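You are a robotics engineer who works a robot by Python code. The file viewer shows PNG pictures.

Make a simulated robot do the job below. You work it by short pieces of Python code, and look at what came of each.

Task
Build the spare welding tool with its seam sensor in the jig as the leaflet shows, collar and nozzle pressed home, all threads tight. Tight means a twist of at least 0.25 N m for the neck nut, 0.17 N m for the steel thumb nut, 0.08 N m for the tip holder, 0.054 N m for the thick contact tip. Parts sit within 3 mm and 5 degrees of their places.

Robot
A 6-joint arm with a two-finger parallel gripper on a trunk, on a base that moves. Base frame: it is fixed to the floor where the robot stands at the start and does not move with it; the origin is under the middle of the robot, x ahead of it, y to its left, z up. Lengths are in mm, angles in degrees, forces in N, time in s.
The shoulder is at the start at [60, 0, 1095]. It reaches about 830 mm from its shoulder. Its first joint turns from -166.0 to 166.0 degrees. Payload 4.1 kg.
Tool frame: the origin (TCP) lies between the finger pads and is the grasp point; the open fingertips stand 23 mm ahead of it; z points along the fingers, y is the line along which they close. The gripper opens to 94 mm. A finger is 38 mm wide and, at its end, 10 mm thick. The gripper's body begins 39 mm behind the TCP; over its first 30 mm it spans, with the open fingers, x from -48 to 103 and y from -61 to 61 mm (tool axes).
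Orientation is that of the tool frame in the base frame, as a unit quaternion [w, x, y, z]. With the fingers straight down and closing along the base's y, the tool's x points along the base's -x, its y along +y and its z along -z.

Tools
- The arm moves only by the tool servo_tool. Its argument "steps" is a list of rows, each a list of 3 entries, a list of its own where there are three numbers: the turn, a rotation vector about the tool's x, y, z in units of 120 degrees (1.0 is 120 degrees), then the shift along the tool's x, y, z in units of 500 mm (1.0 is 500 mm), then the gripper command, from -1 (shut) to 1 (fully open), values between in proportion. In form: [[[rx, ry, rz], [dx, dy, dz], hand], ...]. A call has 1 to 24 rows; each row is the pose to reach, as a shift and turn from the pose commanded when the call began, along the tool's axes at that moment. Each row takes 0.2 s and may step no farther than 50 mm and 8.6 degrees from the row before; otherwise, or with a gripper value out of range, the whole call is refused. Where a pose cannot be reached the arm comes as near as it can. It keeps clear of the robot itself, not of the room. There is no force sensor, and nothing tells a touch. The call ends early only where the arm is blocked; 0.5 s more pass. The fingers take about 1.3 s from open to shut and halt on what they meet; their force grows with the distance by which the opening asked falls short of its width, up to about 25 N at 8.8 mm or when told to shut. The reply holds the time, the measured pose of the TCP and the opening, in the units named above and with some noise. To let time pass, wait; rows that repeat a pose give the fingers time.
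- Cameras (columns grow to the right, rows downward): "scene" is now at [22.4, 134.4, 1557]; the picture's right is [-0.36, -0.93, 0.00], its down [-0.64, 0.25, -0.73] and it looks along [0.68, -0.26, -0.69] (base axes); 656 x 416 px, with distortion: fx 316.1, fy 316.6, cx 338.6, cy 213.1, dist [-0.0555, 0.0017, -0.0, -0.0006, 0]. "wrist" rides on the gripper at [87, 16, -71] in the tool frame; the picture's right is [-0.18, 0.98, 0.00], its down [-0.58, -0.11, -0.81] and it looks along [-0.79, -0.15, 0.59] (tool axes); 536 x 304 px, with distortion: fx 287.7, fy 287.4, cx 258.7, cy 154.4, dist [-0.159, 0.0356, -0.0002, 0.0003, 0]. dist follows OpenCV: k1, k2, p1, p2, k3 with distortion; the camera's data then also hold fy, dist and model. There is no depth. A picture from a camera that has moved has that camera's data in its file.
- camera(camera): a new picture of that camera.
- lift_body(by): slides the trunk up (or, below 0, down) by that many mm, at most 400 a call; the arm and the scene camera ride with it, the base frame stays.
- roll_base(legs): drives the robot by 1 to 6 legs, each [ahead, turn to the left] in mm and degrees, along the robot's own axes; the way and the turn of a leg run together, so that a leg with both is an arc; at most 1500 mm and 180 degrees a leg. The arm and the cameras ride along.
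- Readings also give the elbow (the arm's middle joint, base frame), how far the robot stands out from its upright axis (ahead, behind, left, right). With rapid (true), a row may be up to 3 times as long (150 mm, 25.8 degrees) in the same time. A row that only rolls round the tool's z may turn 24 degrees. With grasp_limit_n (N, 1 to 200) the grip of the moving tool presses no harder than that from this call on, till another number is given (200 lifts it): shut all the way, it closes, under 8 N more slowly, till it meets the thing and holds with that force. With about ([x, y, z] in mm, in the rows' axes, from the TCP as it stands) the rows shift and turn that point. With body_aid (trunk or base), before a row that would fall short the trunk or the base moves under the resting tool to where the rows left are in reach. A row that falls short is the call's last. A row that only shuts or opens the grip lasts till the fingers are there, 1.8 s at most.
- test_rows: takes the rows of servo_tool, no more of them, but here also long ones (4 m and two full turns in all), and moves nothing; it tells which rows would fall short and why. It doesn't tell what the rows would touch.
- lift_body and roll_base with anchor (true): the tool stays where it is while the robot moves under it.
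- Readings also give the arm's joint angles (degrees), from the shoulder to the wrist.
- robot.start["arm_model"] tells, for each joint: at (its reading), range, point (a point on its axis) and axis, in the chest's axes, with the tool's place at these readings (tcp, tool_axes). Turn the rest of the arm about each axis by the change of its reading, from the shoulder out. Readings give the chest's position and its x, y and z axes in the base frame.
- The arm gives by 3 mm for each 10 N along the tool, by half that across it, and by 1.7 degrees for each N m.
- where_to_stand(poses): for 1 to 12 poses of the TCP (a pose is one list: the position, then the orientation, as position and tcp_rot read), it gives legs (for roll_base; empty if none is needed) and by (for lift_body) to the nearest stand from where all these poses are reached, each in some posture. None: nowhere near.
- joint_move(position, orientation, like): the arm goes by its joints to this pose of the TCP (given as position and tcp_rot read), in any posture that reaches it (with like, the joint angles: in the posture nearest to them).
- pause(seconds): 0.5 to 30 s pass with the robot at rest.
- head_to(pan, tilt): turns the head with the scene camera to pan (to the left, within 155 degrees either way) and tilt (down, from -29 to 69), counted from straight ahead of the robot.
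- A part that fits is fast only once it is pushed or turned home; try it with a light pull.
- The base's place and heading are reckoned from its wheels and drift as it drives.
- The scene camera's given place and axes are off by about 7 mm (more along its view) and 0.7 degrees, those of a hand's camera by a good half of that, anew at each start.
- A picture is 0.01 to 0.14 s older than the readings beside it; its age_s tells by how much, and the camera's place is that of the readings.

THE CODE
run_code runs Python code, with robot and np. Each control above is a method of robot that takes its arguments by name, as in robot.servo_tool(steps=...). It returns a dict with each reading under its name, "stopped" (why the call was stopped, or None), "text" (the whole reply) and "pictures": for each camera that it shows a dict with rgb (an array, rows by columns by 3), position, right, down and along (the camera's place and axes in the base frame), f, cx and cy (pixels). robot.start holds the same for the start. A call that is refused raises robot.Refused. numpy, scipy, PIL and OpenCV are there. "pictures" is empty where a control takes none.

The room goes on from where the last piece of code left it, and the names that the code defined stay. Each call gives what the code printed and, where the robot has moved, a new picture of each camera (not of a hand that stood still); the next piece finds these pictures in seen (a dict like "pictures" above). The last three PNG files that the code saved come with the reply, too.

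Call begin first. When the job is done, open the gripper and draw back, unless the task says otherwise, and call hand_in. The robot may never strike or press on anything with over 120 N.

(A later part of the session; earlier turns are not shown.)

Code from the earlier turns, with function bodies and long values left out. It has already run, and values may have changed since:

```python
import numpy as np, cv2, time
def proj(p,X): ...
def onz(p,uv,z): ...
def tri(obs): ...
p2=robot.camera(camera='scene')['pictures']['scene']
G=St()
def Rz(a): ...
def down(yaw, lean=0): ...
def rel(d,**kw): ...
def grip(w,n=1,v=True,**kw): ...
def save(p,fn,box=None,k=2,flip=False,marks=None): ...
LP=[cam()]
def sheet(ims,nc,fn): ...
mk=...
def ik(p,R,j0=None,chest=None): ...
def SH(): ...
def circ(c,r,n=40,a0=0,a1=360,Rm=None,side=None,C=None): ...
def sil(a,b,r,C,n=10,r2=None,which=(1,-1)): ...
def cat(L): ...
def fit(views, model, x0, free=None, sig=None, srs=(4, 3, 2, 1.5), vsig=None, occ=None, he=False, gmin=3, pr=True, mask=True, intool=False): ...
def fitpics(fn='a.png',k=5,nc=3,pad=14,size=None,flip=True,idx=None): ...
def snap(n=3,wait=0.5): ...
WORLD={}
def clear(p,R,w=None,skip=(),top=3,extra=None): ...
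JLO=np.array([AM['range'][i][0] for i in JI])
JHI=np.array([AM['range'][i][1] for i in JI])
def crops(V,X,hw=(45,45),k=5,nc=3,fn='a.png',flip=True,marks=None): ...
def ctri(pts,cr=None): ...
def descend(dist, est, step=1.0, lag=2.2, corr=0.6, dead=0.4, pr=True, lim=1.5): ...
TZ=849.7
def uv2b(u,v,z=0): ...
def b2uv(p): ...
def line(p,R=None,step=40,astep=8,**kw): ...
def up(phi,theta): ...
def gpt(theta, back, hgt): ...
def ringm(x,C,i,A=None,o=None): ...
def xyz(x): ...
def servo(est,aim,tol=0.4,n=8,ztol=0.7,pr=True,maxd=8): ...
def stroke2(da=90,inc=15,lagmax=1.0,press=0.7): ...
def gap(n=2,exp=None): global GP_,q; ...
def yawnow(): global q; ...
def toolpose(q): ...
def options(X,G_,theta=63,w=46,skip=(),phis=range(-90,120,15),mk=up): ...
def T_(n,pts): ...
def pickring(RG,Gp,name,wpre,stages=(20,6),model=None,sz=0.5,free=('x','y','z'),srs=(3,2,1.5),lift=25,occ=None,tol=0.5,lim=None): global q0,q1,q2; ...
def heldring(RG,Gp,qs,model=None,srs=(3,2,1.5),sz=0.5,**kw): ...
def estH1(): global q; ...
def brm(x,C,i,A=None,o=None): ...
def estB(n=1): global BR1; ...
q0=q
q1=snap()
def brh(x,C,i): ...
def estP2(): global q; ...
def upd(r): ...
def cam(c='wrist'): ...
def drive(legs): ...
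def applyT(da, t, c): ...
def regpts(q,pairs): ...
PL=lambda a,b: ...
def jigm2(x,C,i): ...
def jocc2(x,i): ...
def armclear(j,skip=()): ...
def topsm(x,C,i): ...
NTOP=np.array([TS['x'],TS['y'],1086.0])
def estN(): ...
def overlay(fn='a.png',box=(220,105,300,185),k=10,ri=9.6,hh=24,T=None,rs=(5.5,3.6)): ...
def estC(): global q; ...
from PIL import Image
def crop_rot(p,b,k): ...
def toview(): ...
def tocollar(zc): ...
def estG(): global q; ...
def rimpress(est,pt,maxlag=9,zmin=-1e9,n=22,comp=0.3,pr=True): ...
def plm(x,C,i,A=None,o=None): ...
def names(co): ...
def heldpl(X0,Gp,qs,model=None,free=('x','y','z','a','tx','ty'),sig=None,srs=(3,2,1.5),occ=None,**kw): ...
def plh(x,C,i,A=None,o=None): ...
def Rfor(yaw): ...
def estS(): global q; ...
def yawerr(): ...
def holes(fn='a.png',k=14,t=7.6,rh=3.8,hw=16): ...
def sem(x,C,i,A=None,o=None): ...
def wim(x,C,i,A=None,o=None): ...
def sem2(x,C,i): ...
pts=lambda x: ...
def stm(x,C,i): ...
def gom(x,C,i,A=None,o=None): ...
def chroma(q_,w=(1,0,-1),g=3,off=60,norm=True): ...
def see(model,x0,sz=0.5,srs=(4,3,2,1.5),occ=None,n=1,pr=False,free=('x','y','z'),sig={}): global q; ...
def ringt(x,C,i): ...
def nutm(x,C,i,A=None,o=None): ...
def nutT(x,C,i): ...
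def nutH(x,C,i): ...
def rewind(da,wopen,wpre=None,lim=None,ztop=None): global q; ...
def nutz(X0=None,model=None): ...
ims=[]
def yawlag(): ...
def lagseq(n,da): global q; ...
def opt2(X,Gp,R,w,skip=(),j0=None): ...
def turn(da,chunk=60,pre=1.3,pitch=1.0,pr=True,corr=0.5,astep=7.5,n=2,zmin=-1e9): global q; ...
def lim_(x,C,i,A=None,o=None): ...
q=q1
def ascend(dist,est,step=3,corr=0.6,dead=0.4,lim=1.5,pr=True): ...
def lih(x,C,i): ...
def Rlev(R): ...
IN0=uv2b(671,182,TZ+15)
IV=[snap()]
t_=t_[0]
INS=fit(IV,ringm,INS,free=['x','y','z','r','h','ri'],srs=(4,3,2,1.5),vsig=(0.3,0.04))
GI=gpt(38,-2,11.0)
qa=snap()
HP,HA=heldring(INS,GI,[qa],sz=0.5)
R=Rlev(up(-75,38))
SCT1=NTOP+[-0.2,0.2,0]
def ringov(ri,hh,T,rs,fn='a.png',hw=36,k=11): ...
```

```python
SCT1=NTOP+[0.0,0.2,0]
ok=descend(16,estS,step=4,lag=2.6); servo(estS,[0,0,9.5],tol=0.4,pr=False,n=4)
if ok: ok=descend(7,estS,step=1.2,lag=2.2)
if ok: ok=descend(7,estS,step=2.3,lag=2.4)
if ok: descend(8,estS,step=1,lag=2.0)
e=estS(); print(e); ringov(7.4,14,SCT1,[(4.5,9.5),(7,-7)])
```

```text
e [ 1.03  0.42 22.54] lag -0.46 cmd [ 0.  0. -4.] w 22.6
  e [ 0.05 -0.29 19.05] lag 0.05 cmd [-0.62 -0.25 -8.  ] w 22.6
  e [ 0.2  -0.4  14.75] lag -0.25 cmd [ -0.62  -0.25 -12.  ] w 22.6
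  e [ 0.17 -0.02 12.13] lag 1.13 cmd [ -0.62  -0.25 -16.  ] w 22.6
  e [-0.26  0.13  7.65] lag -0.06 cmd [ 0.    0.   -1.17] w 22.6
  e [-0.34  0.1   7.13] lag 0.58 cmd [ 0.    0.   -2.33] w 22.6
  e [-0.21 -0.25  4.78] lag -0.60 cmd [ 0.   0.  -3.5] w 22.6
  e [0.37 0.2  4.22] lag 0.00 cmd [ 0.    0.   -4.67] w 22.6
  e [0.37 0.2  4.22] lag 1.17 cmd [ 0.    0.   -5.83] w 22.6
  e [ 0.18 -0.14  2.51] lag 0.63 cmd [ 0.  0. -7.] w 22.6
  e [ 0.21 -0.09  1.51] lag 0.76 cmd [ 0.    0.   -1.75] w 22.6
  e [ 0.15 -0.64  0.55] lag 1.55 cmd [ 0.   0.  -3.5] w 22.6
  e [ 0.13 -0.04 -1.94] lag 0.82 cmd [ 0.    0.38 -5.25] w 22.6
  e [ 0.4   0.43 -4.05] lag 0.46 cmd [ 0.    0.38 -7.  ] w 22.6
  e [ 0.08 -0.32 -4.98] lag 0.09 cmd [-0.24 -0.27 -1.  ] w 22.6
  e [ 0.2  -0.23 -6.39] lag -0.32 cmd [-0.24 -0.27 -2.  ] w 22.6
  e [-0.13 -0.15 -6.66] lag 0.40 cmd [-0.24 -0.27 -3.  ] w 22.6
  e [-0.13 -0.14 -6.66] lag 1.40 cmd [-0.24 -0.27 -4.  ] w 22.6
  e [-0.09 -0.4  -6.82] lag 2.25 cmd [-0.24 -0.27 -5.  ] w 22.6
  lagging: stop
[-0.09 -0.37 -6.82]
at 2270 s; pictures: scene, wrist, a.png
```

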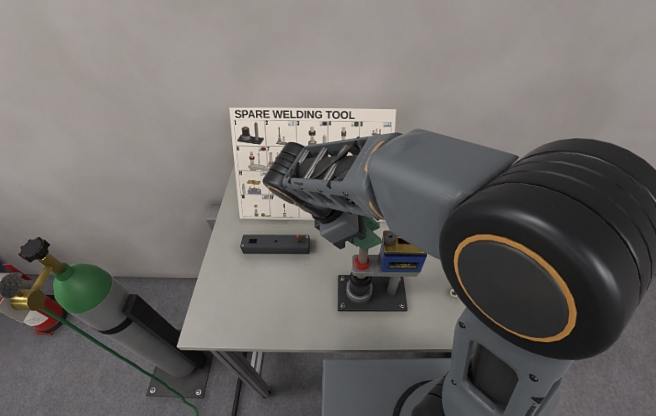

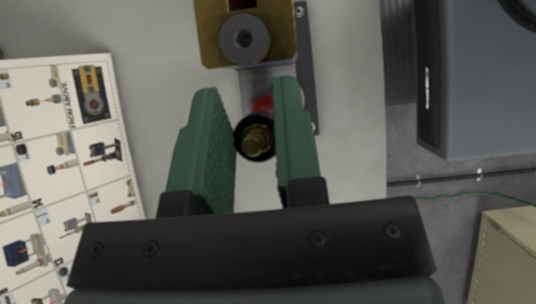

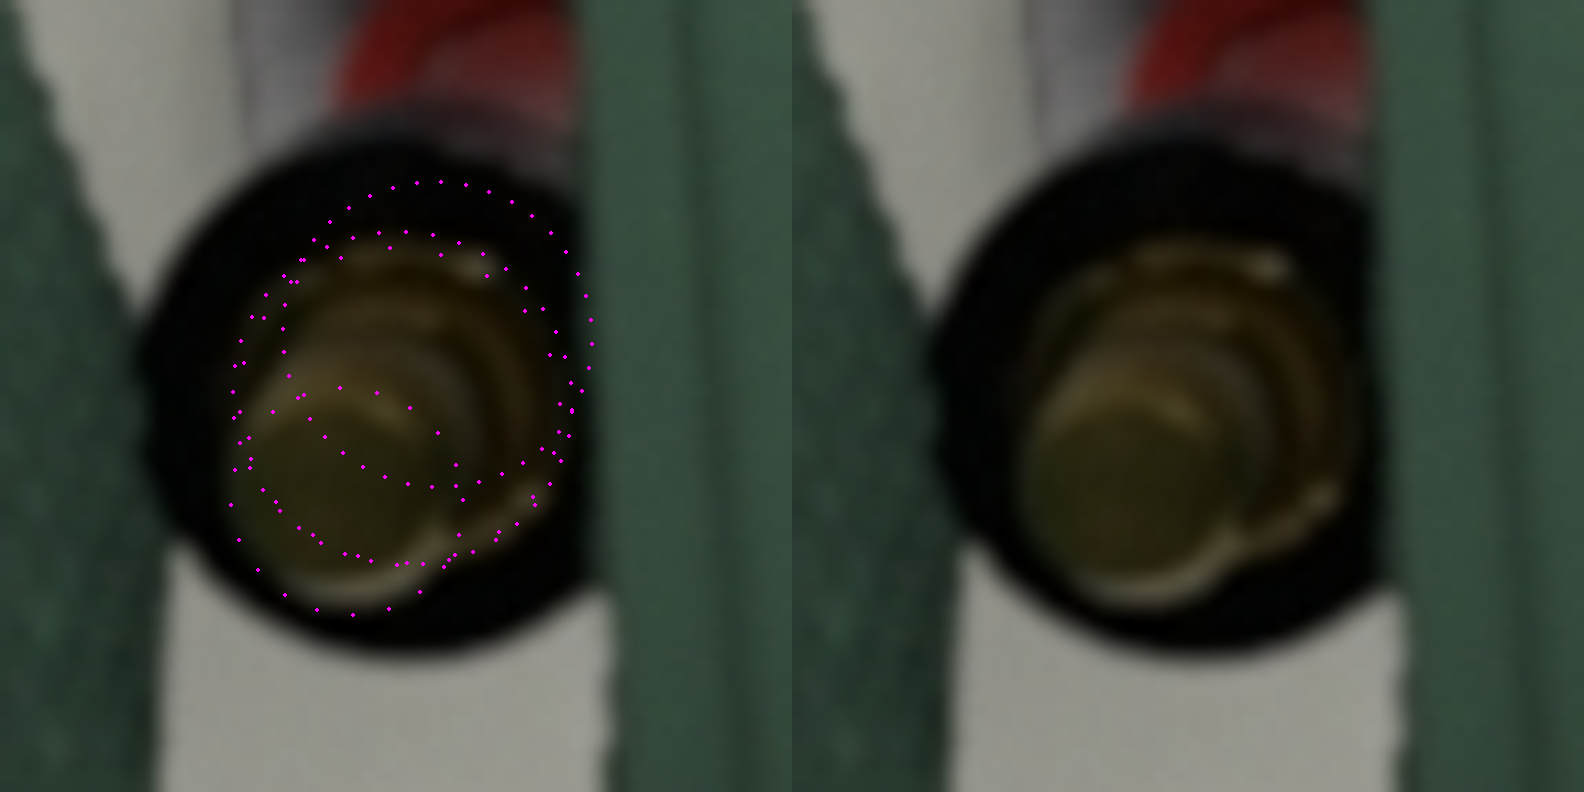

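```python
import inspect
print(estS())
rel([0,0,2],v=False); print(estS())
grip(32)
q=snap(); qa=q
rel([0,0,12],step=4,v=False); qb=snap()
line(G.cp+[0,0,25],step=10,minc=1.5,skip=('neck7','neck5','lhead')); qc=snap()
sheet([save(v,None,None,k=1) for v in (qa,qb,qc)],2,'a.png')
print(len(LP),[p['rgb'].shape for p in LP])
sheet([crop_rot(p,(0,0,536,304),2) for p in LP[:6]],2,'b.png')
```

```text
[-0.27 -0.3  -6.9 ]
[-0.17 -0.15 -6.62]
grip p [ 537.24  -36.7  1096.8 ] yaw 105.0 w 32.7 e [ 0.28  1.61 -1.07] ea [ 0.16 -0.1  -0.04] j [-39.    6.1 119.1 -29.6  81.4 -40.6]
6 [(304, 536, 3), (304, 536, 3), (304, 536, 3), (304, 536, 3), (304, 536, 3), (304, 536, 3)]
at 2275 s; pictures: scene, wrist, a.png
```

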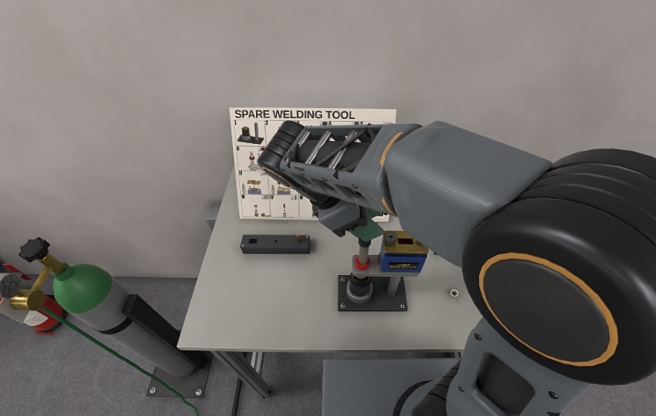

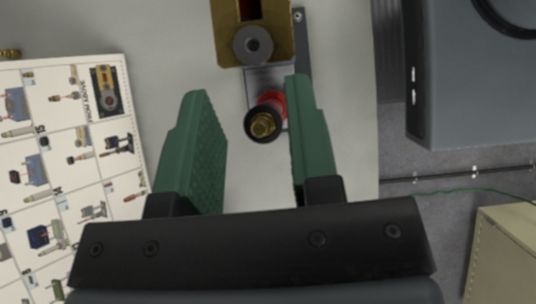

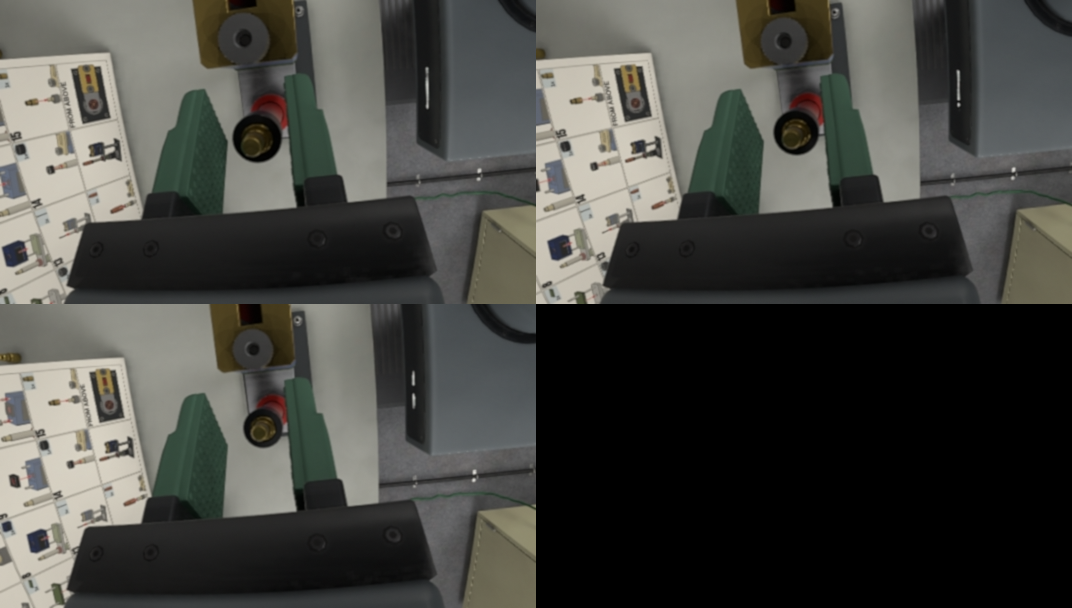

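```python
WORLD['insul']=('c',NTOP[0],NTOP[1],12,1065,1079.3)
sheet([crop_rot(p,(0,0,536,304),1) for p in LP[:6]],2,'a.png')
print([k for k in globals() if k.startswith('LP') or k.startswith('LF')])
```

```text
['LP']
at 2275 s; pictures: a.png
```

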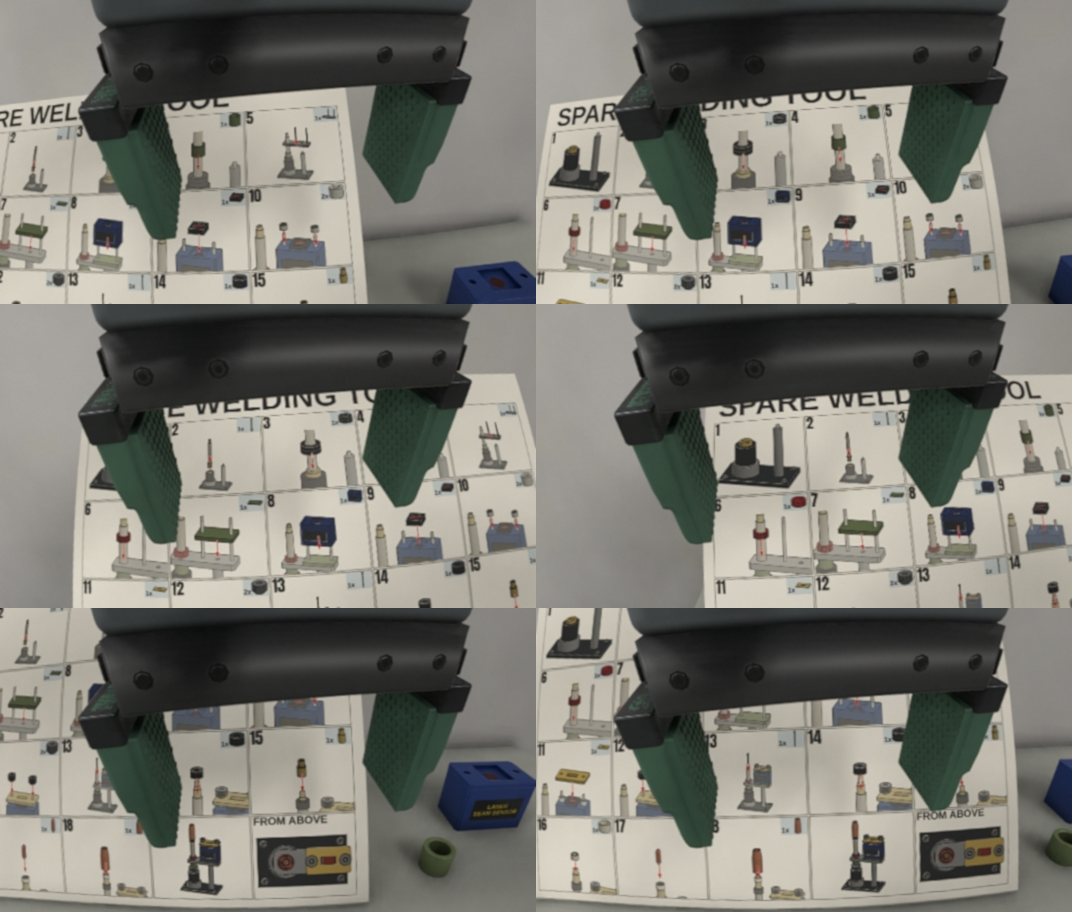

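```python
def cr(i,b,k):
    I=Image.fromarray(LP[i]['rgb']).rotate(180).crop(b); return I.resize((I.size[0]*k,I.size[1]*k),Image.LANCZOS)
sheet([cr(4,(150,120,260,210),5),cr(4,(250,115,360,205),5),cr(5,(0,205,110,295),5),cr(5,(80,205,190,295),5),cr(5,(180,205,290,295),5),cr(5,(280,200,390,290),5)],3,'a.png')
```

```text
at 2275 s; pictures: a.png
```

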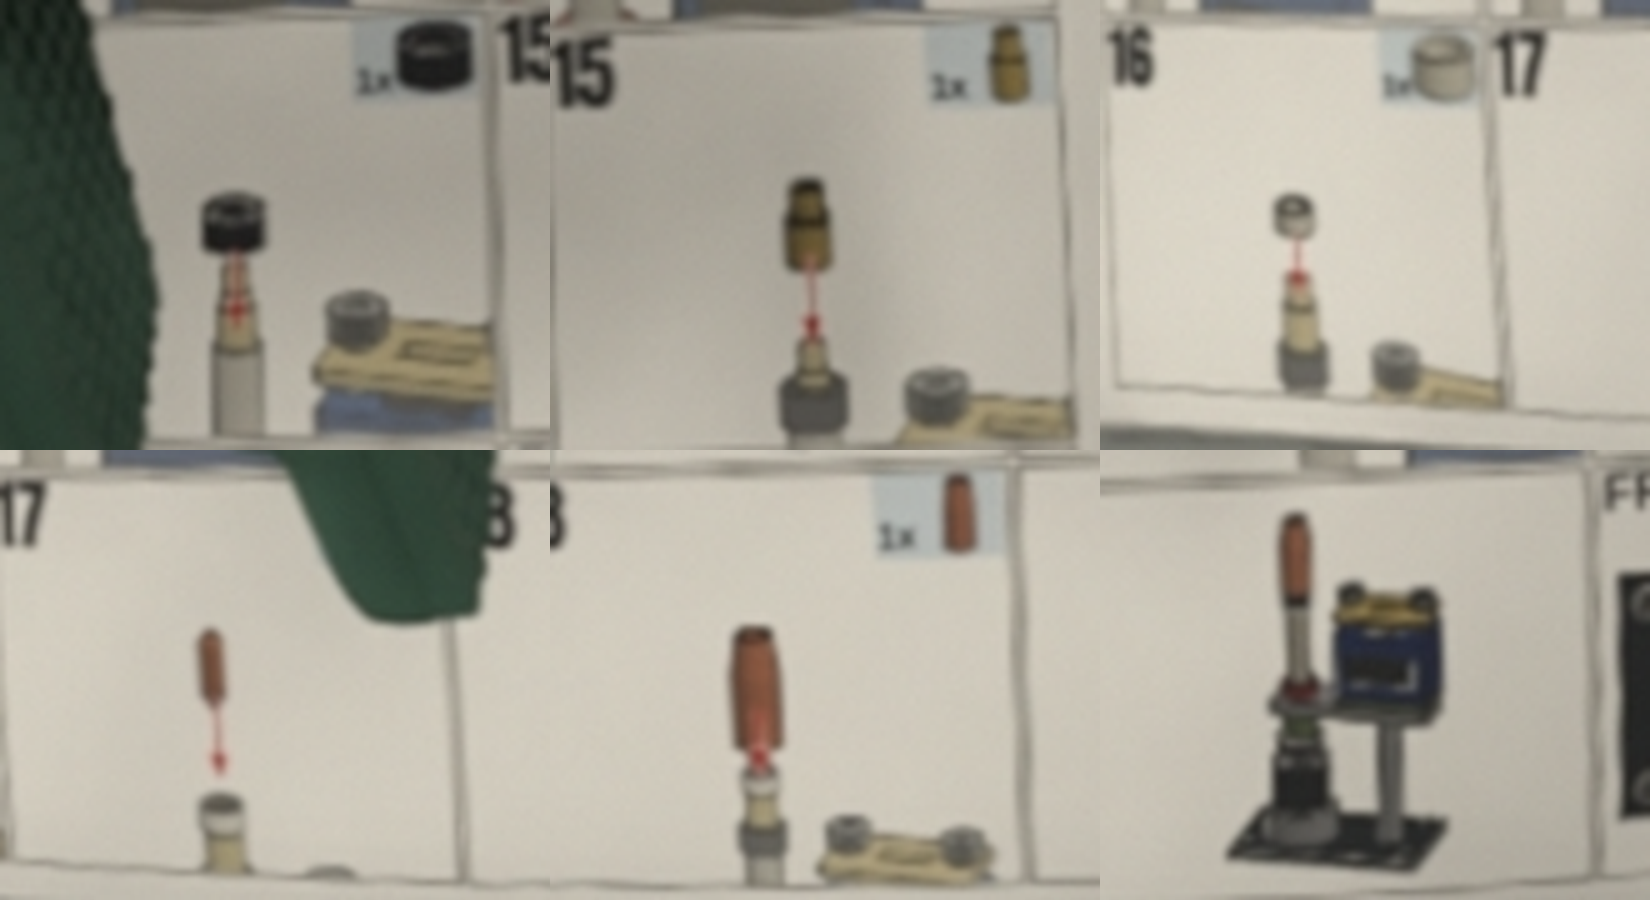

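```python
T=np.array([NTOP[0],NTOP[1],1075.])
VI=[qc]
for phi,th_,back,hg in [(-75,75,45,20),(-75,100,50,10)]:
    R=up(phi,th_); f=R[:,2].copy(); f[2]=0; f/=np.linalg.norm(f)
    p=T-f*(back+23)+[0,0,hg]
    print(phi,th_,p,opt2(p,np.zeros(3),R,60,j0=np.array(G.j)[[0,1,3,4,5,6]]))
```

```text
-75 75 [ 519.46   27.32 1095.  ] (array([-52.,  30., 104., -41., 111., -29.]), 0.0, True, [(43.9, 'insul'), (47.6, 'lhead')], (164.9, 'lhead/arm'))
-75 100 [ 518.16   32.15 1085.  ] (array([-53.,  41., 103., -50., 126., -27.]), 0.0, False, [(43.8, 'insul'), (47.3, 'neck')], (143.6, 'lhead/arm'))
at 2275 s; pictures: none, as the robot has not moved
```

```python
R=up(-75,78); f=R[:,2].copy(); f[2]=0; f/=np.linalg.norm(f)
p1=T-f*68+[0,0,60]
line(p1,R,step=30,minc=5); VI.append(snap())
p2=T-f*55+[0,0,-5]
print(opt2(p2,np.zeros(3),R,60,j0=np.array(G.j)[[0,1,3,4,5,6]]))
line(p2,R,step=30,minc=5); VI.append(snap())
mk=lambda v: proj(v,np.concatenate([circ(np.array([NTOP[0],NTOP[1],z_]),r_,24)[0] for r_,z_ in [(12,1079),(12,1065),(4.5,1096)]]))
ims=[]
for v in VI:
    pp=proj(v,np.array([[NTOP[0],NTOP[1],1080.]]))[0].round().astype(int); b_=(pp[0]-45,pp[1]-45,pp[0]+45,pp[1]+45)
    ims+= [save(v,None,b_,k=6,flip=True,marks=mk(v))]
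for v in VI:
    pp=proj(v,np.array([[NTOP[0],NTOP[1],1080.]]))[0].round().astype(int); b_=(pp[0]-45,pp[1]-45,pp[0]+45,pp[1]+45)
    ims+= [save(v,None,b_,k=6,flip=True)]
sheet(ims,3,'a.png')
```

```text
Traceback (most recent call last):
  File "code225", line 4, in <module>
    line(p1,R,step=30,minc=5); VI.append(snap())
    ~~~~^^^^^^^^^^^^^^^^^^^^^
Unsafe: ((15.7, 'lhead', 0), (159.7, 'lhead/arm'), array([-52.23,  26.82, 102.61, -43.94, 116.94, -33.22]), np.float64(-1.9), np.float64(6.1))
at 2275 s; pictures: none, as the robot has not moved
```

```python
print(JLO,JHI)
R=up(-70,68); f=R[:,2].copy(); f[2]=0; f/=np.linalg.norm(f)
p1=T-f*60+[0,0,55]
p2=T-f*62+[0,0,-5]
print(opt2(p1,np.zeros(3),R,60,j0=np.array(G.j)[[0,1,3,4,5,6]]))
print(opt2(p2,np.zeros(3),R,60,j0=np.array(G.j)[[0,1,3,4,5,6]]))
line(p1,R,step=30,minc=5); VI.append(snap())
line(p2,R,step=30,minc=5); VI.append(snap())
def look(VV,X,marks=None,hw=45,k=6,fn='a.png',both=True):
    ims=[]
    for m in ([marks,None] if (marks is not None and both) else [marks]):
        for v in VV:
            pp=proj(v,np.array([X],float))[0].round().astype(int); b_=(pp[0]-hw,pp[1]-hw,pp[0]+hw,pp[1]+hw)
            ims+= [save(v,None,b_,k=k,flip=True,marks=None if m is None else proj(v,m))]
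    sheet(ims,len(VV),fn)
def rings(c,L,n=24): return np.concatenate([circ(np.array([c[0],c[1],z_]),r_,n)[0] for r_,z_ in L])
look(VI,[NTOP[0],NTOP[1],1080.],rings(NTOP,[(12,1079),(12,1065),(4.5,1096)]))
```

```text
[-164.  -84.    2. -164. -115. -172.] [164. 118. 147. 164. 115. 172.]
(array([-53.,  20., 108., -42., 107., -35.]), 0.0, True, [(49.3, 'insul'), (50.1, 'lhead')], (181.0, 'lhead/arm'))
(array([-53.,  27., 110., -41., 101., -29.]), 0.0, True, [(33.0, 'insul'), (38.0, 'neck7')], (158.3, 'lhead/arm'))
at 2279 s; pictures: scene, wrist, a.png
```

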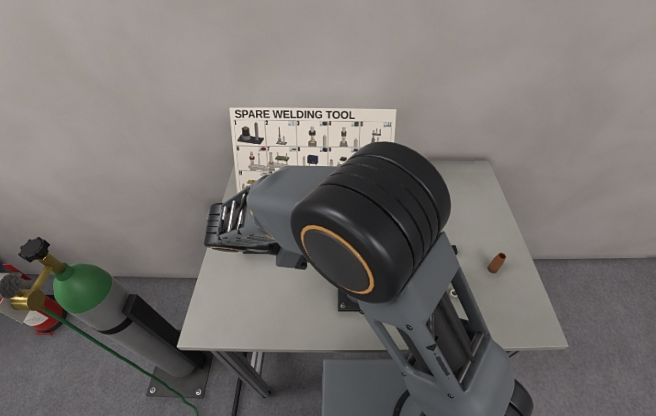

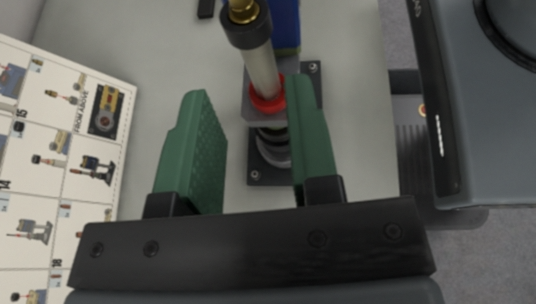

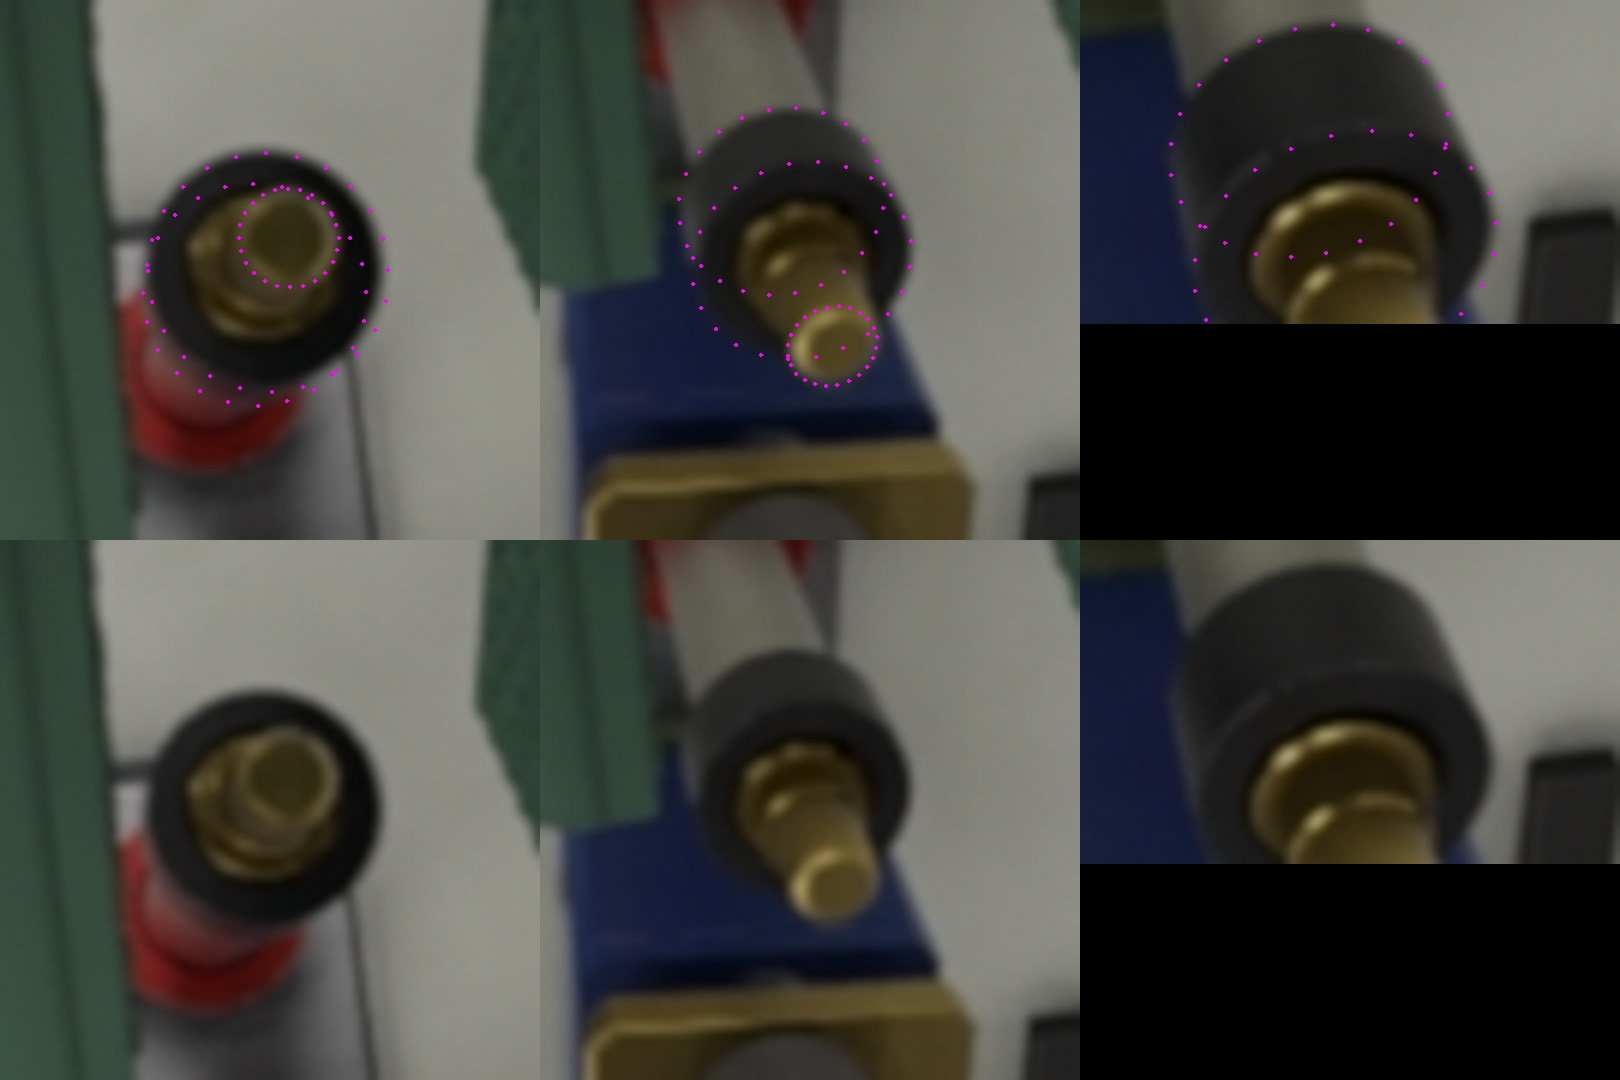

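```python
print(gpt(38,0,0),gpt(38,0,10),gpt(38,5,10))
XH=uv2b(935,-293,TZ+28)
print(XH,SH())
def iks(p,R):
    b=-np.degrees(np.arctan2(p[1]-SH()[1],p[0]-SH()[0]))+13; o=[]
    for j5,j6,j7 in [(60,60,30),(-60,60,-30),(60,-60,-90),(-60,-60,90),(0,40,0),(30,40,120),(-30,40,-120)]:
        j,e=ik(p,R,np.array([b,50,80,j5,j6,j7],float))
        if e<1 and (j>JLO).all() and (j<JHI).all() and not any(np.abs(j-a).max()<2 for a in o): o.append(j.round(0))
    return o
for th_ in (35,45,55):
  for phi in (30,45,60,75,90,-30,-45,-60):
    R=up(phi,th_); Gp=gpt(th_,0,24); p=XH-R@Gp
    print(th_,phi,iks(p,R),clear(p,R,32,skip=('holder2','table'),top=2))
```

```text
[-19.    0.   22.6] [-12.84   0.    14.72] [-16.78   0.    11.64]
[977.48 -67.83 877.7 ] [ 287.27 -221.55 1095.6 ]
35 30 [array([  4.,  70.,  51.,  25.,  28., 141.]), array([   4.,   70.,   51., -155.,  -28.,  -39.])] [(-9.0, 'wedge'), (-7.9, 'leaflet')]
35 45 [array([  6.,  74.,  44.,  34.,  39., 121.]), array([   6.,   74.,   44., -146.,  -39.,  -59.])] [(-2.0, 'leaflet'), (-0.1, 'wedge')]
35 60 [array([  7.,  82.,  27.,  35.,  54., 109.]), array([   7.,   82.,   27., -145.,  -54.,  -71.])] [(-2.2, 'wedge'), (6.7, 'leaflet')]
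35 75 [] [(-3.8, 'wedge'), (15.3, 'leaflet')]
35 90 [] [(-2.5, 'wedge'), (17.6, 'leaflet')]
35 -30 [array([ -5.,  78.,  34., 145., -48.,  68.]), array([  -5.,   78.,   35.,  -35.,   48., -112.])] [(-41.8, 'leaflet'), (-9.0, 'wedge')]
35 -45 [] [(-41.1, 'leaflet'), (-6.6, 'wedge')]
35 -60 [] [(-41.0, 'leaflet'), (-6.6, 'wedge')]
45 30 [array([  5.,  66.,  62.,  61.,  17., 105.]), array([   5.,   66.,   62., -120.,  -17.,  -75.])] [(-8.6, 'wedge'), (-7.5, 'leaflet')]
45 45 [array([ 8., 70., 55., 59., 31., 96.]), array([   8.,   70.,   55., -121.,  -31.,  -84.])] [(1.4, 'wedge'), (2.8, 'leaflet')]
45 60 [array([10., 77., 41., 53., 47., 92.]), array([  10.,   77.,   41., -127.,  -47.,  -88.])] [(1.0, 'wedge'), (12.8, 'leaflet')]
45 75 [] [(-2.3, 'wedge'), (21.6, 'leaflet')]
45 90 [] [(1.6, 'wedge'), (30.8, 'leaflet')]
45 -30 [array([ -7.,  74.,  46., 125., -42.,  87.]), array([ -7.,  74.,  46., -55.,  42., -93.])] [(-41.3, 'leaflet'), (-19.5, 'wedge')]
45 -45 [array([ -9.,  91.,  13., 134., -64.,  84.]), array([ -9.,  91.,  13., -46.,  64., -96.])] [(-41.5, 'leaflet'), (-19.5, 'wedge')]
45 -60 [] [(-41.7, 'leaflet'), (-19.5, 'wedge')]
55 30 [array([  6.,  65.,  70., 112.,  19.,  54.]), array([   6.,   65.,   70.,  -68.,  -19., -126.])] [(-8.4, 'wedge'), (-5.6, 'leaflet')]
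55 45 [array([ 9., 69., 62., 86., 32., 68.]), array([   9.,   69.,   62.,  -94.,  -32., -112.])] [(4.2, 'wedge'), (6.8, 'leaflet')]
55 60 [array([12., 76., 47., 70., 47., 75.]), array([  12.,   76.,   47., -110.,  -47., -105.])] [(1.3, 'wedge'), (17.6, 'leaflet')]
55 75 [] [(2.2, 'wedge'), (30.4, 'leaflet')]
55 90 [] [(6.4, 'wedge'), (42.5, 'leaflet')]
55 -30 [array([ -9.,  73.,  53., 105., -42., 107.]), array([ -9.,  73.,  53., -75.,  42., -73.])] [(-41.9, 'leaflet'), (-29.6, 'wedge')]
55 -45 [array([-11.,  86.,  27., 118., -61.,  99.]), array([-11.,  86.,  27., -62.,  61., -81.])] [(-41.7, 'leaflet'), (-29.6, 'wedge')]
55 -60 [] [(-42.0, 'leaflet'), (-29.6, 'wedge')]
at 2279 s; pictures: none, as the robot has not moved
```

```python
line(G.cp+[0,0,110],up(-70,40),step=40,minc=8)
line([540,-40,1220],up(-80,5),step=40,minc=8)
line([560,-100,1220],up(-150,5),step=40,minc=8)
line([620,-170,1200],up(-220,5),step=40,minc=8)
line([750,-200,1120],up(90,15),step=40,minc=8)
print(G.j)
R=up(55,45); p=XH-R@gpt(45,0,24)+[0,0,90]-np.array([np.cos(np.radians(55)),np.sin(np.radians(55)),0])*40
print(p,iks(p,R),clear(p,R,32))
line(p,R,step=40,minc=8); VH=[snap()]; print(G.j)
```

```text
[16.2 19.2  0.  92.  15.9 70.2 82.1]
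[ 953.08 -102.68  973.12] [array([12., 58., 62., 54., 44., 92.]), array([  12.,   58.,   62., -126.,  -44.,  -88.])] [(25.8, 'leaflet'), (53.0, 'wedge'), (70.8, 'holder2')]
[12.  57.9  0.  61.  53.7 44.7 92.4]
at 2290 s; pictures: scene, wrist
```

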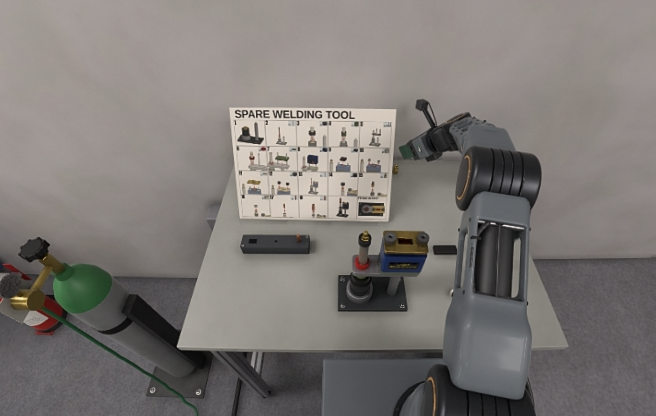

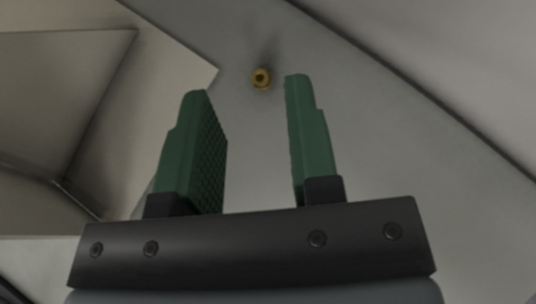

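```python
v=VH[0]
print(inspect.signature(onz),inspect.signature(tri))
for px in [(219,68),(261,80),(205,90),(160,170),(120,0)]:
    print(px,b2uv(onz(v,px,TZ)))
def hd(phi): return np.array([np.cos(np.radians(phi)),np.sin(np.radians(phi)),0])
for phi,th_,bk,hg in [(55,65,70,45),(40,75,70,30),(70,60,60,50),(50,85,70,25),(50,50,20,45),(20,75,80,40),(60,80,75,30)]:
    R=up(phi,th_); p=XH-R@gpt(th_,0,24)+[0,0,hg]-hd(phi)*bk
    print(phi,th_,p,iks(p,R)[:1],clear(p,R,32,top=2))
```

```text
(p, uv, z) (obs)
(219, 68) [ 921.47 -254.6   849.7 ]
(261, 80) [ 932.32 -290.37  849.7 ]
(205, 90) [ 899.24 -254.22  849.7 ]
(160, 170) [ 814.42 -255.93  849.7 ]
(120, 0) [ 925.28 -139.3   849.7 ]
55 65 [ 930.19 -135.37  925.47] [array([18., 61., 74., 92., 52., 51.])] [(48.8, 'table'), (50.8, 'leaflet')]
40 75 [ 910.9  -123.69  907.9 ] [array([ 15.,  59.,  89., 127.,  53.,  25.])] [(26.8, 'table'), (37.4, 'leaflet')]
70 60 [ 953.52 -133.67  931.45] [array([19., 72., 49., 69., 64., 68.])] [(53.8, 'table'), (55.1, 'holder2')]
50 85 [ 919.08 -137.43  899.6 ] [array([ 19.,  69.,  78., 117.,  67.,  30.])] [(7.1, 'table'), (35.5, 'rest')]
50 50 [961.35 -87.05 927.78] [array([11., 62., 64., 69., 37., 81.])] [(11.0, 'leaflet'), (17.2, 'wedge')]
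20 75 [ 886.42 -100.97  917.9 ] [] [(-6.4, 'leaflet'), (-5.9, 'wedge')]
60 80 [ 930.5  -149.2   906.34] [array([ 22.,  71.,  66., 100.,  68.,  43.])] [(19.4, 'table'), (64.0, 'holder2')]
at 2290 s; pictures: none, as the robot has not moved
```

```python
for phi,th_,bk,hg in [(70,60,55,50),(60,78,62,42),(42,72,50,30)]:
    R=up(phi,th_); p=XH-R@gpt(th_,0,24)+[0,0,hg]-hd(phi)*bk
    line(p,R,step=30,minc=6); VH.append(snap()); print(G.j)
look(VH,XH-[0,0,14],None,hw=40,k=5)
```

```text
[18.1 72.4  0.  47.4 69.  63.2 69.4]
[20.  69.7  0.  65.8 98.7 64.9 45.4]
[ 13.7  61.    0.   83.  121.3  48.1  32. ]
at 2294 s; pictures: scene, wrist, a.png
```

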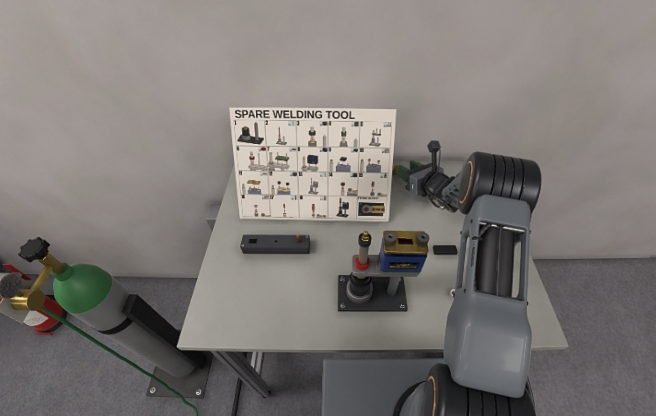

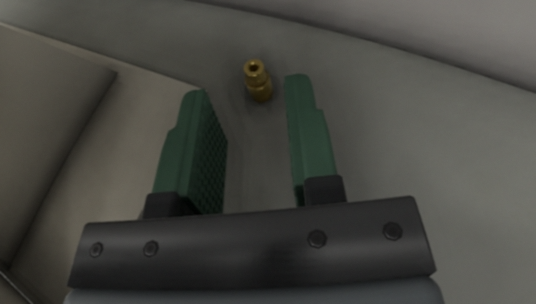

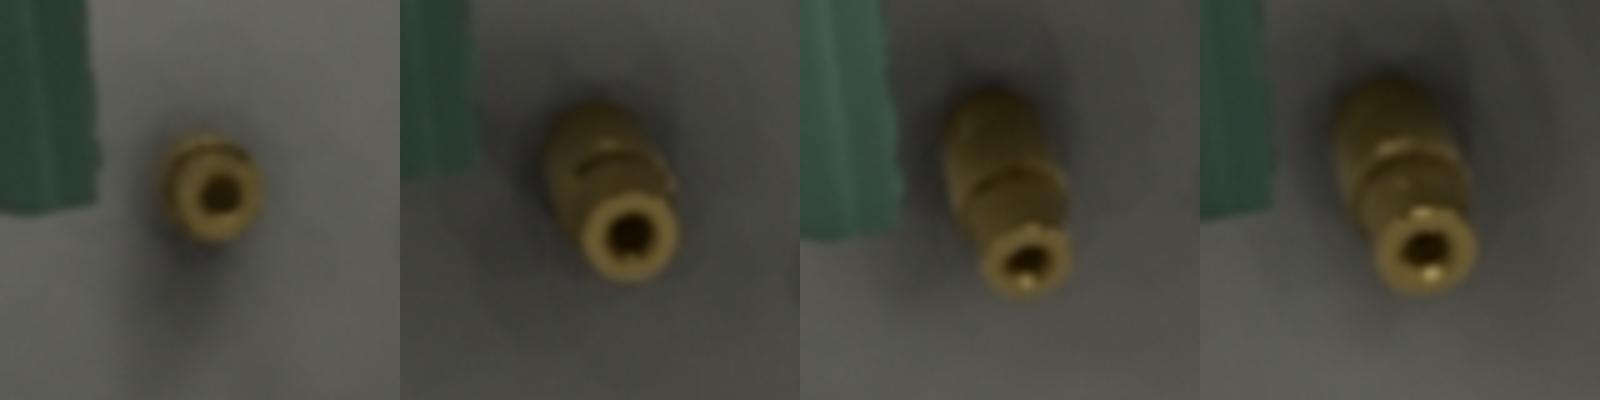

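```python
def unl(VV,X,pts,hw,k):
    o=[]
    for i,(v,pt) in enumerate(zip(VV,pts)):
        if pt is None: continue
        pp=proj(v,np.array([X],float))[0].round().astype(int)
        x=pt[0]-i*2*hw*k; y=pt[1]
        o.append((v,(pp[0]+hw-x/k-.5,pp[1]+hw-y/k-.5)))
    return o
r_=tri(unl(VH,XH-[0,0,14],[(221,195),(630,235),(1027,262),(1426,249)],40,5)); print(r_)
X0=r_[0] if isinstance(r_,tuple) else r_
def hom(x,C,i,A=None,o=None):
    A=np.eye(3) if A is None else A; o=xyz(x) if o is None else o; a=A[:,2]
    d=A.T@(C-o); L=np.hypot(d[0],d[1])
    L_=[circ(o-a*.3,x['rt']-.15,20,side=(80,280),C=C,Rm=A)]
    if L>25:
        L_+=[sil(o-a*1.5,o-a*(x['h1']-4),x['rt'],C,5),sil(o-a*(x['h1']+1),o-a*(x['h']-1),x['r'],C,10)]
        if x.get('bot',1): L_.append(circ(o-a*(x['h']-.3),x['r']-.15,14,side=(-70,70),C=C,Rm=A))
    return cat(L_)
HO=dict(x=X0[0],y=X0[1],z=X0[2],rt=6.3,r=8.,h1=12.,h=X0[2]-TZ)
HO=fit([chroma(v) for v in VH[1:]],hom,HO,free=['x','y','z','rt','r','h'],srs=(4,3,2,1.5)); print(HO,HO['z']-HO['h']-TZ)
look(VH,XH-[0,0,14],rings(xyz(HO),[(HO['rt'],HO['z']),(HO['r'],HO['z']-HO['h1']),(HO['r'],HO['z']-HO['h'])]),hw=30,k=7)
```

```text
(array([975.41, -68.22, 878.79]), [0.19, 0.26, 0.44, 0.51])
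x=975.62(0.09) y=-67.76(0.16) z=879.07(0.30) rt=6.16(0.08) r=7.49(0.07) h=31.41(0.34) | n 191 med 0.30
{'x': np.float64(975.6225947474736), 'y': np.float64(-67.75977429697905), 'z': np.float64(879.0668071424578), 'rt': np.float64(6.1599853024908615), 'r': np.float64(7.492640799937204), 'h1': 12.0, 'h': np.float64(31.414159576451624)} -2.047352433993865
at 2294 s; pictures: a.png
```

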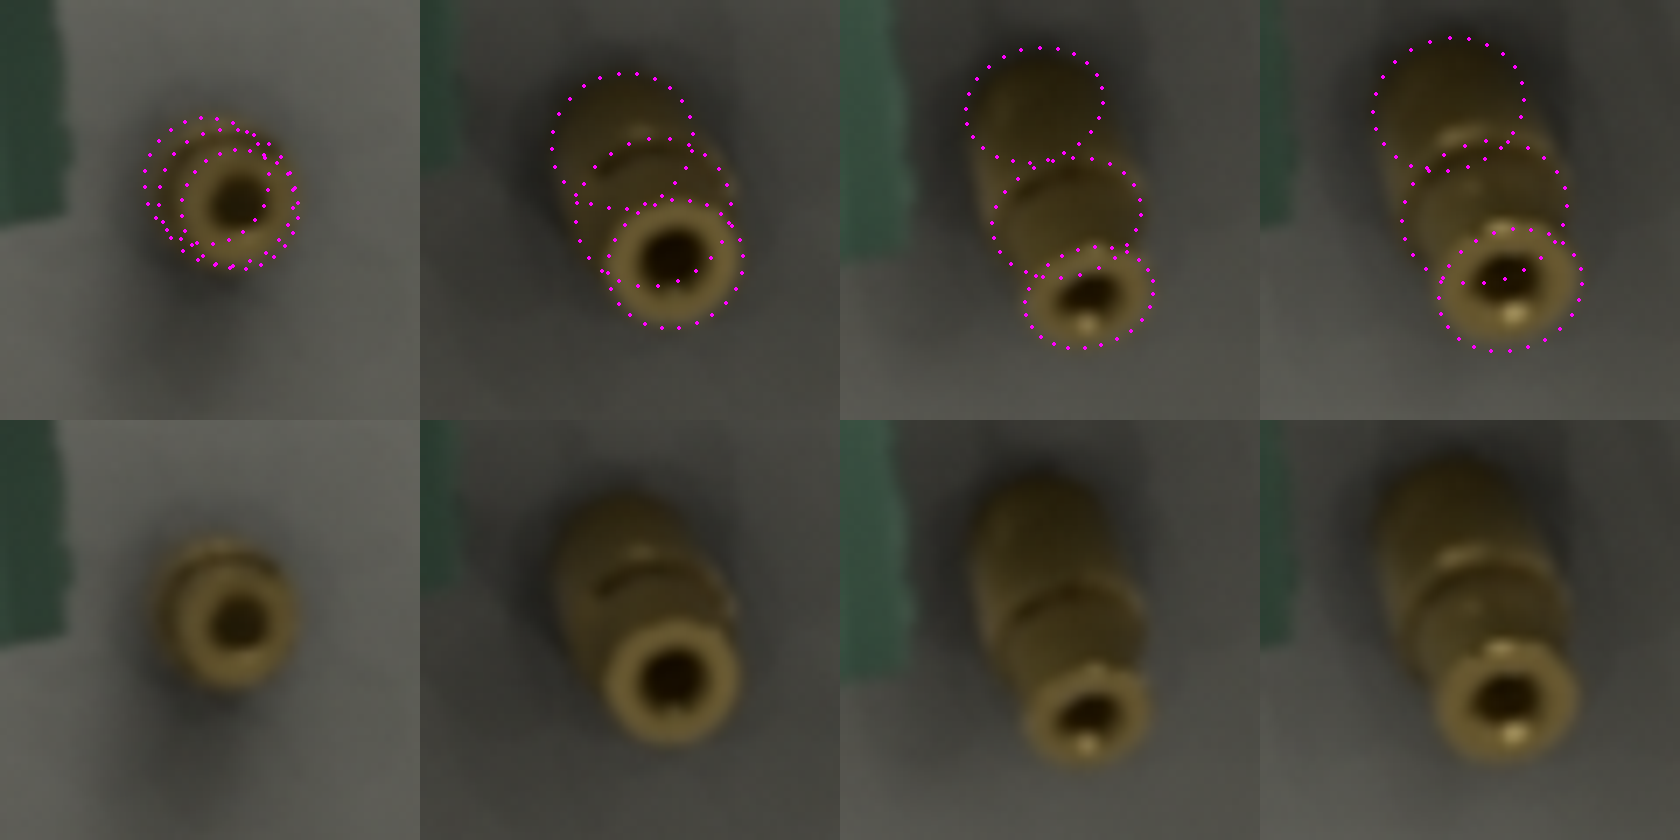

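```python
HO.update(h=29.8,z=879.3); WORLD['holder2']=('c',HO['x'],HO['y'],7.6,TZ,879.5)
for th_ in (45,50,55):
  for phi in (45,50,55,60):
    R=up(phi,th_); Gp=gpt(th_,-1,26.5); p=xyz(HO)-R@Gp
    print(th_,phi,iks(p,R)[:1],clear(p,R,26,skip=('holder2','table'),top=2))
for phi in (75,90,105,120,135):
    R=up(phi,50); p=NTOP+[0,0,26]-R@gpt(50,-1,26.5)
    print(phi,iks(p,R)[:1],clear(p,R,26,skip=('lhead','neck5','neck7'),top=2))
```

```text
45 45 [array([ 8., 69., 56., 60., 31., 94.])] [(1.5, 'wedge'), (1.7, 'leaflet')]
45 50 [array([ 8., 71., 52., 58., 36., 93.])] [(3.4, 'wedge'), (5.3, 'leaflet')]
45 55 [array([ 9., 73., 48., 56., 41., 92.])] [(4.0, 'wedge'), (8.9, 'leaflet')]
45 60 [array([10., 76., 42., 53., 47., 91.])] [(2.4, 'wedge'), (12.1, 'leaflet')]
50 45 [array([ 8., 69., 60., 74., 31., 80.])] [(2.5, 'wedge'), (4.2, 'leaflet')]
50 50 [array([ 9., 70., 56., 70., 36., 81.])] [(5.5, 'wedge'), (7.6, 'leaflet')]
50 55 [array([10., 73., 51., 66., 41., 81.])] [(4.2, 'wedge'), (11.2, 'leaflet')]
50 60 [array([11., 75., 46., 63., 46., 82.])] [(2.4, 'wedge'), (14.6, 'leaflet')]
55 45 [array([ 9., 68., 63., 87., 32., 67.])] [(3.8, 'wedge'), (5.8, 'leaflet')]
55 50 [array([10., 70., 59., 81., 37., 70.])] [(5.8, 'wedge'), (9.7, 'leaflet')]
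55 55 [array([11., 73., 54., 76., 42., 72.])] [(4.2, 'wedge'), (13.4, 'leaflet')]
55 60 [array([12., 75., 48., 71., 47., 74.])] [(2.6, 'wedge'), (16.7, 'leaflet')]
75 [array([  1., -20., 147.,  66.,  48.,  73.])] [(6.0, 'insul'), (19.4, 'nuta')]
90 [array([  4., -13., 141.,  60.,  60.,  63.])] [(6.0, 'insul'), (21.9, 'neck')]
105 [array([  4.,  -6., 134.,  54.,  70.,  56.])] [(6.0, 'insul'), (21.9, 'neck')]
120 [array([  3.,   0., 128.,  48.,  79.,  49.])] [(6.0, 'insul'), (21.6, 'nuta')]
135 [array([  0.,   6., 121.,  41.,  86.,  43.])] [(6.0, 'insul'), (18.4, 'nuta')]
at 2294 s; pictures: none, as the robot has not moved
```

```python
GH=gpt(50,-1,26.5); R=up(50,50)
line(G.cp+[0,0,25],step=20,minc=4)
line(xyz(HO)-R@GH+[0,0,40]-hd(50)*12,R,step=20,minc=3)
grip(26,v=False)
G.pre=chroma
def hom2(x,C,i,A=None,o=None):
    A=np.eye(3) if A is None else A; o=xyz(x) if o is None else o; a=A[:,2]
    d=A.T@(C-o); L=np.hypot(d[0],d[1])
    L_=[circ(o-a*.3,x['rt']-.15,20,side=(110,250),C=C,Rm=A),sil(o-a*(x['h1']+1),o-a*(x['h']-8),x['r'],C,6)]
    L_.append(circ(o-a*(x['h']-1.5),x['r']-.15,10,side=(-50,50),C=C,Rm=A))
    return cat(L_)
q=snap()
look([q],xyz(HO)-[0,0,10],rings(xyz(HO),[(HO['rt'],HO['z']),(HO['r'],HO['z']-HO['h1']),(HO['r'],HO['z']-HO['h'])]),hw=30,k=9)
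```

```text
at 2298 s; pictures: scene, wrist, a.png
```

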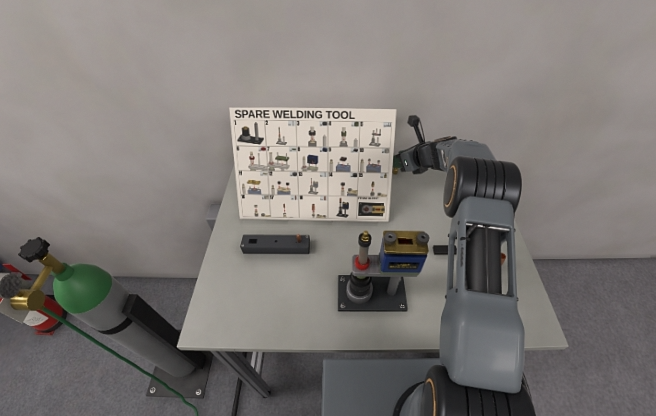

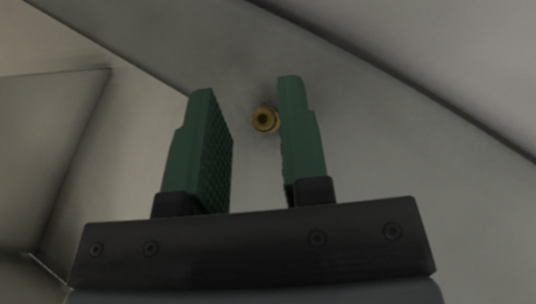

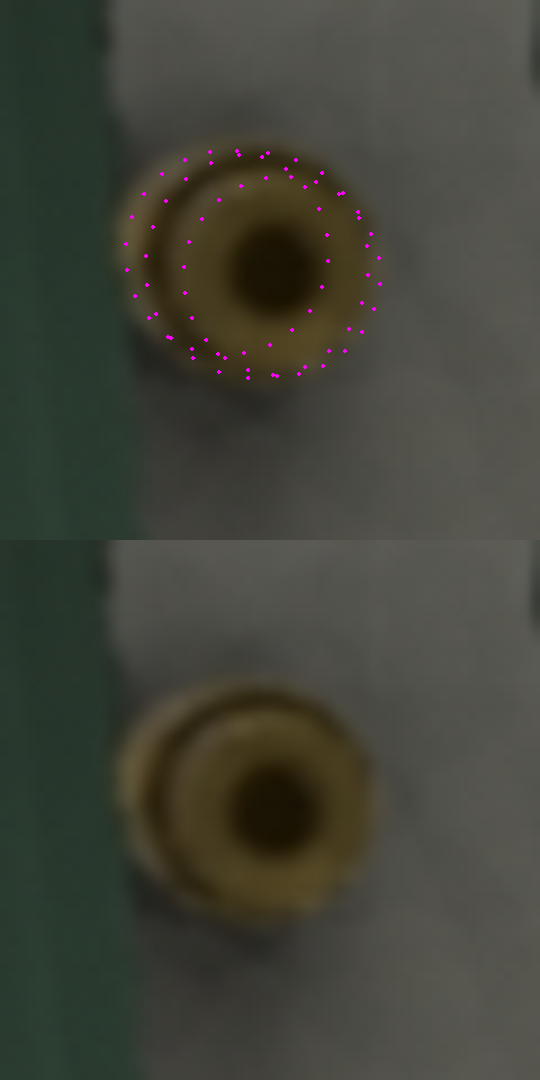

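```python
G.pre=None
def holem(x,C,i,A=None,o=None):
    A=np.eye(3) if A is None else A; o=xyz(x) if o is None else o
    return cat([circ(o,x['ri'],24,Rm=A)])
VH.append(q)
HB=fit([VH[0],VH[1],q],holem,dict(HO,ri=2.9),free=['x','y','z','ri'],sig=dict(z=.4),srs=(3,2,1.5)); print(HB)
HB.update(z=879.3)
xh=pickring(HB,GH,'holder2',wpre=20,stages=(30,12,5),model=holem,sz=0.3,srs=(3,2,1.5),lift=0)
print(G.w)
HPn,HA=heldring(HB,GH,[q1],model=holem,sz=0.3); print(HPn,GH,HA)
look([q0,q1],xyz(HO)-[0,0,10],rings(xyz(xh),[(HO['rt'],HO['z']),(HO['r'],HO['z']-HO['h1']),(HB['ri'],HO['z'])]),hw=30,k=9)
```

```text
x=975.55(0.07) y=-68.21(0.10) z=879.10(0.29) ri=2.89(0.05) | n 72 med 0.17
{'x': np.float64(975.5474866171727), 'y': np.float64(-68.21182293285365), 'z': np.float64(879.0959498755286), 'rt': np.float64(6.1599853024908615), 'r': np.float64(7.492640799937204), 'h1': 12.0, 'h': 29.8, 'ri': np.float64(2.890041332423617)}
Traceback (most recent call last):
  File "code234", line 9, in <module>
    xh=pickring(HB,GH,'holder2',wpre=20,stages=(30,12,5),model=holem,sz=0.3,srs=(3,2,1.5),lift=0)
  File "code78", line 8, in pickring
    e=est(); line(G.cp-e+[0,0,hgt],step=8,minc=1.5,skip=(name,)); servo(est,[0,0,hgt],tol=0.8,ztol=1.5,pr=False,n=3)
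             ~~~~^^^^^^^^^^^^^^^^^^^^^^^^^^^^^^^^^^^^^^^^^^^^^^^
Unsafe: ((1.3, 'leaflet', 1), (29.7, 'nutb/arm'), array([ 9.39, 66.3 , 58.35, 67.71, 36.45, 83.49]), np.float64(51.7), np.float64(2.9))
at 2298 s; pictures: scene, wrist
```

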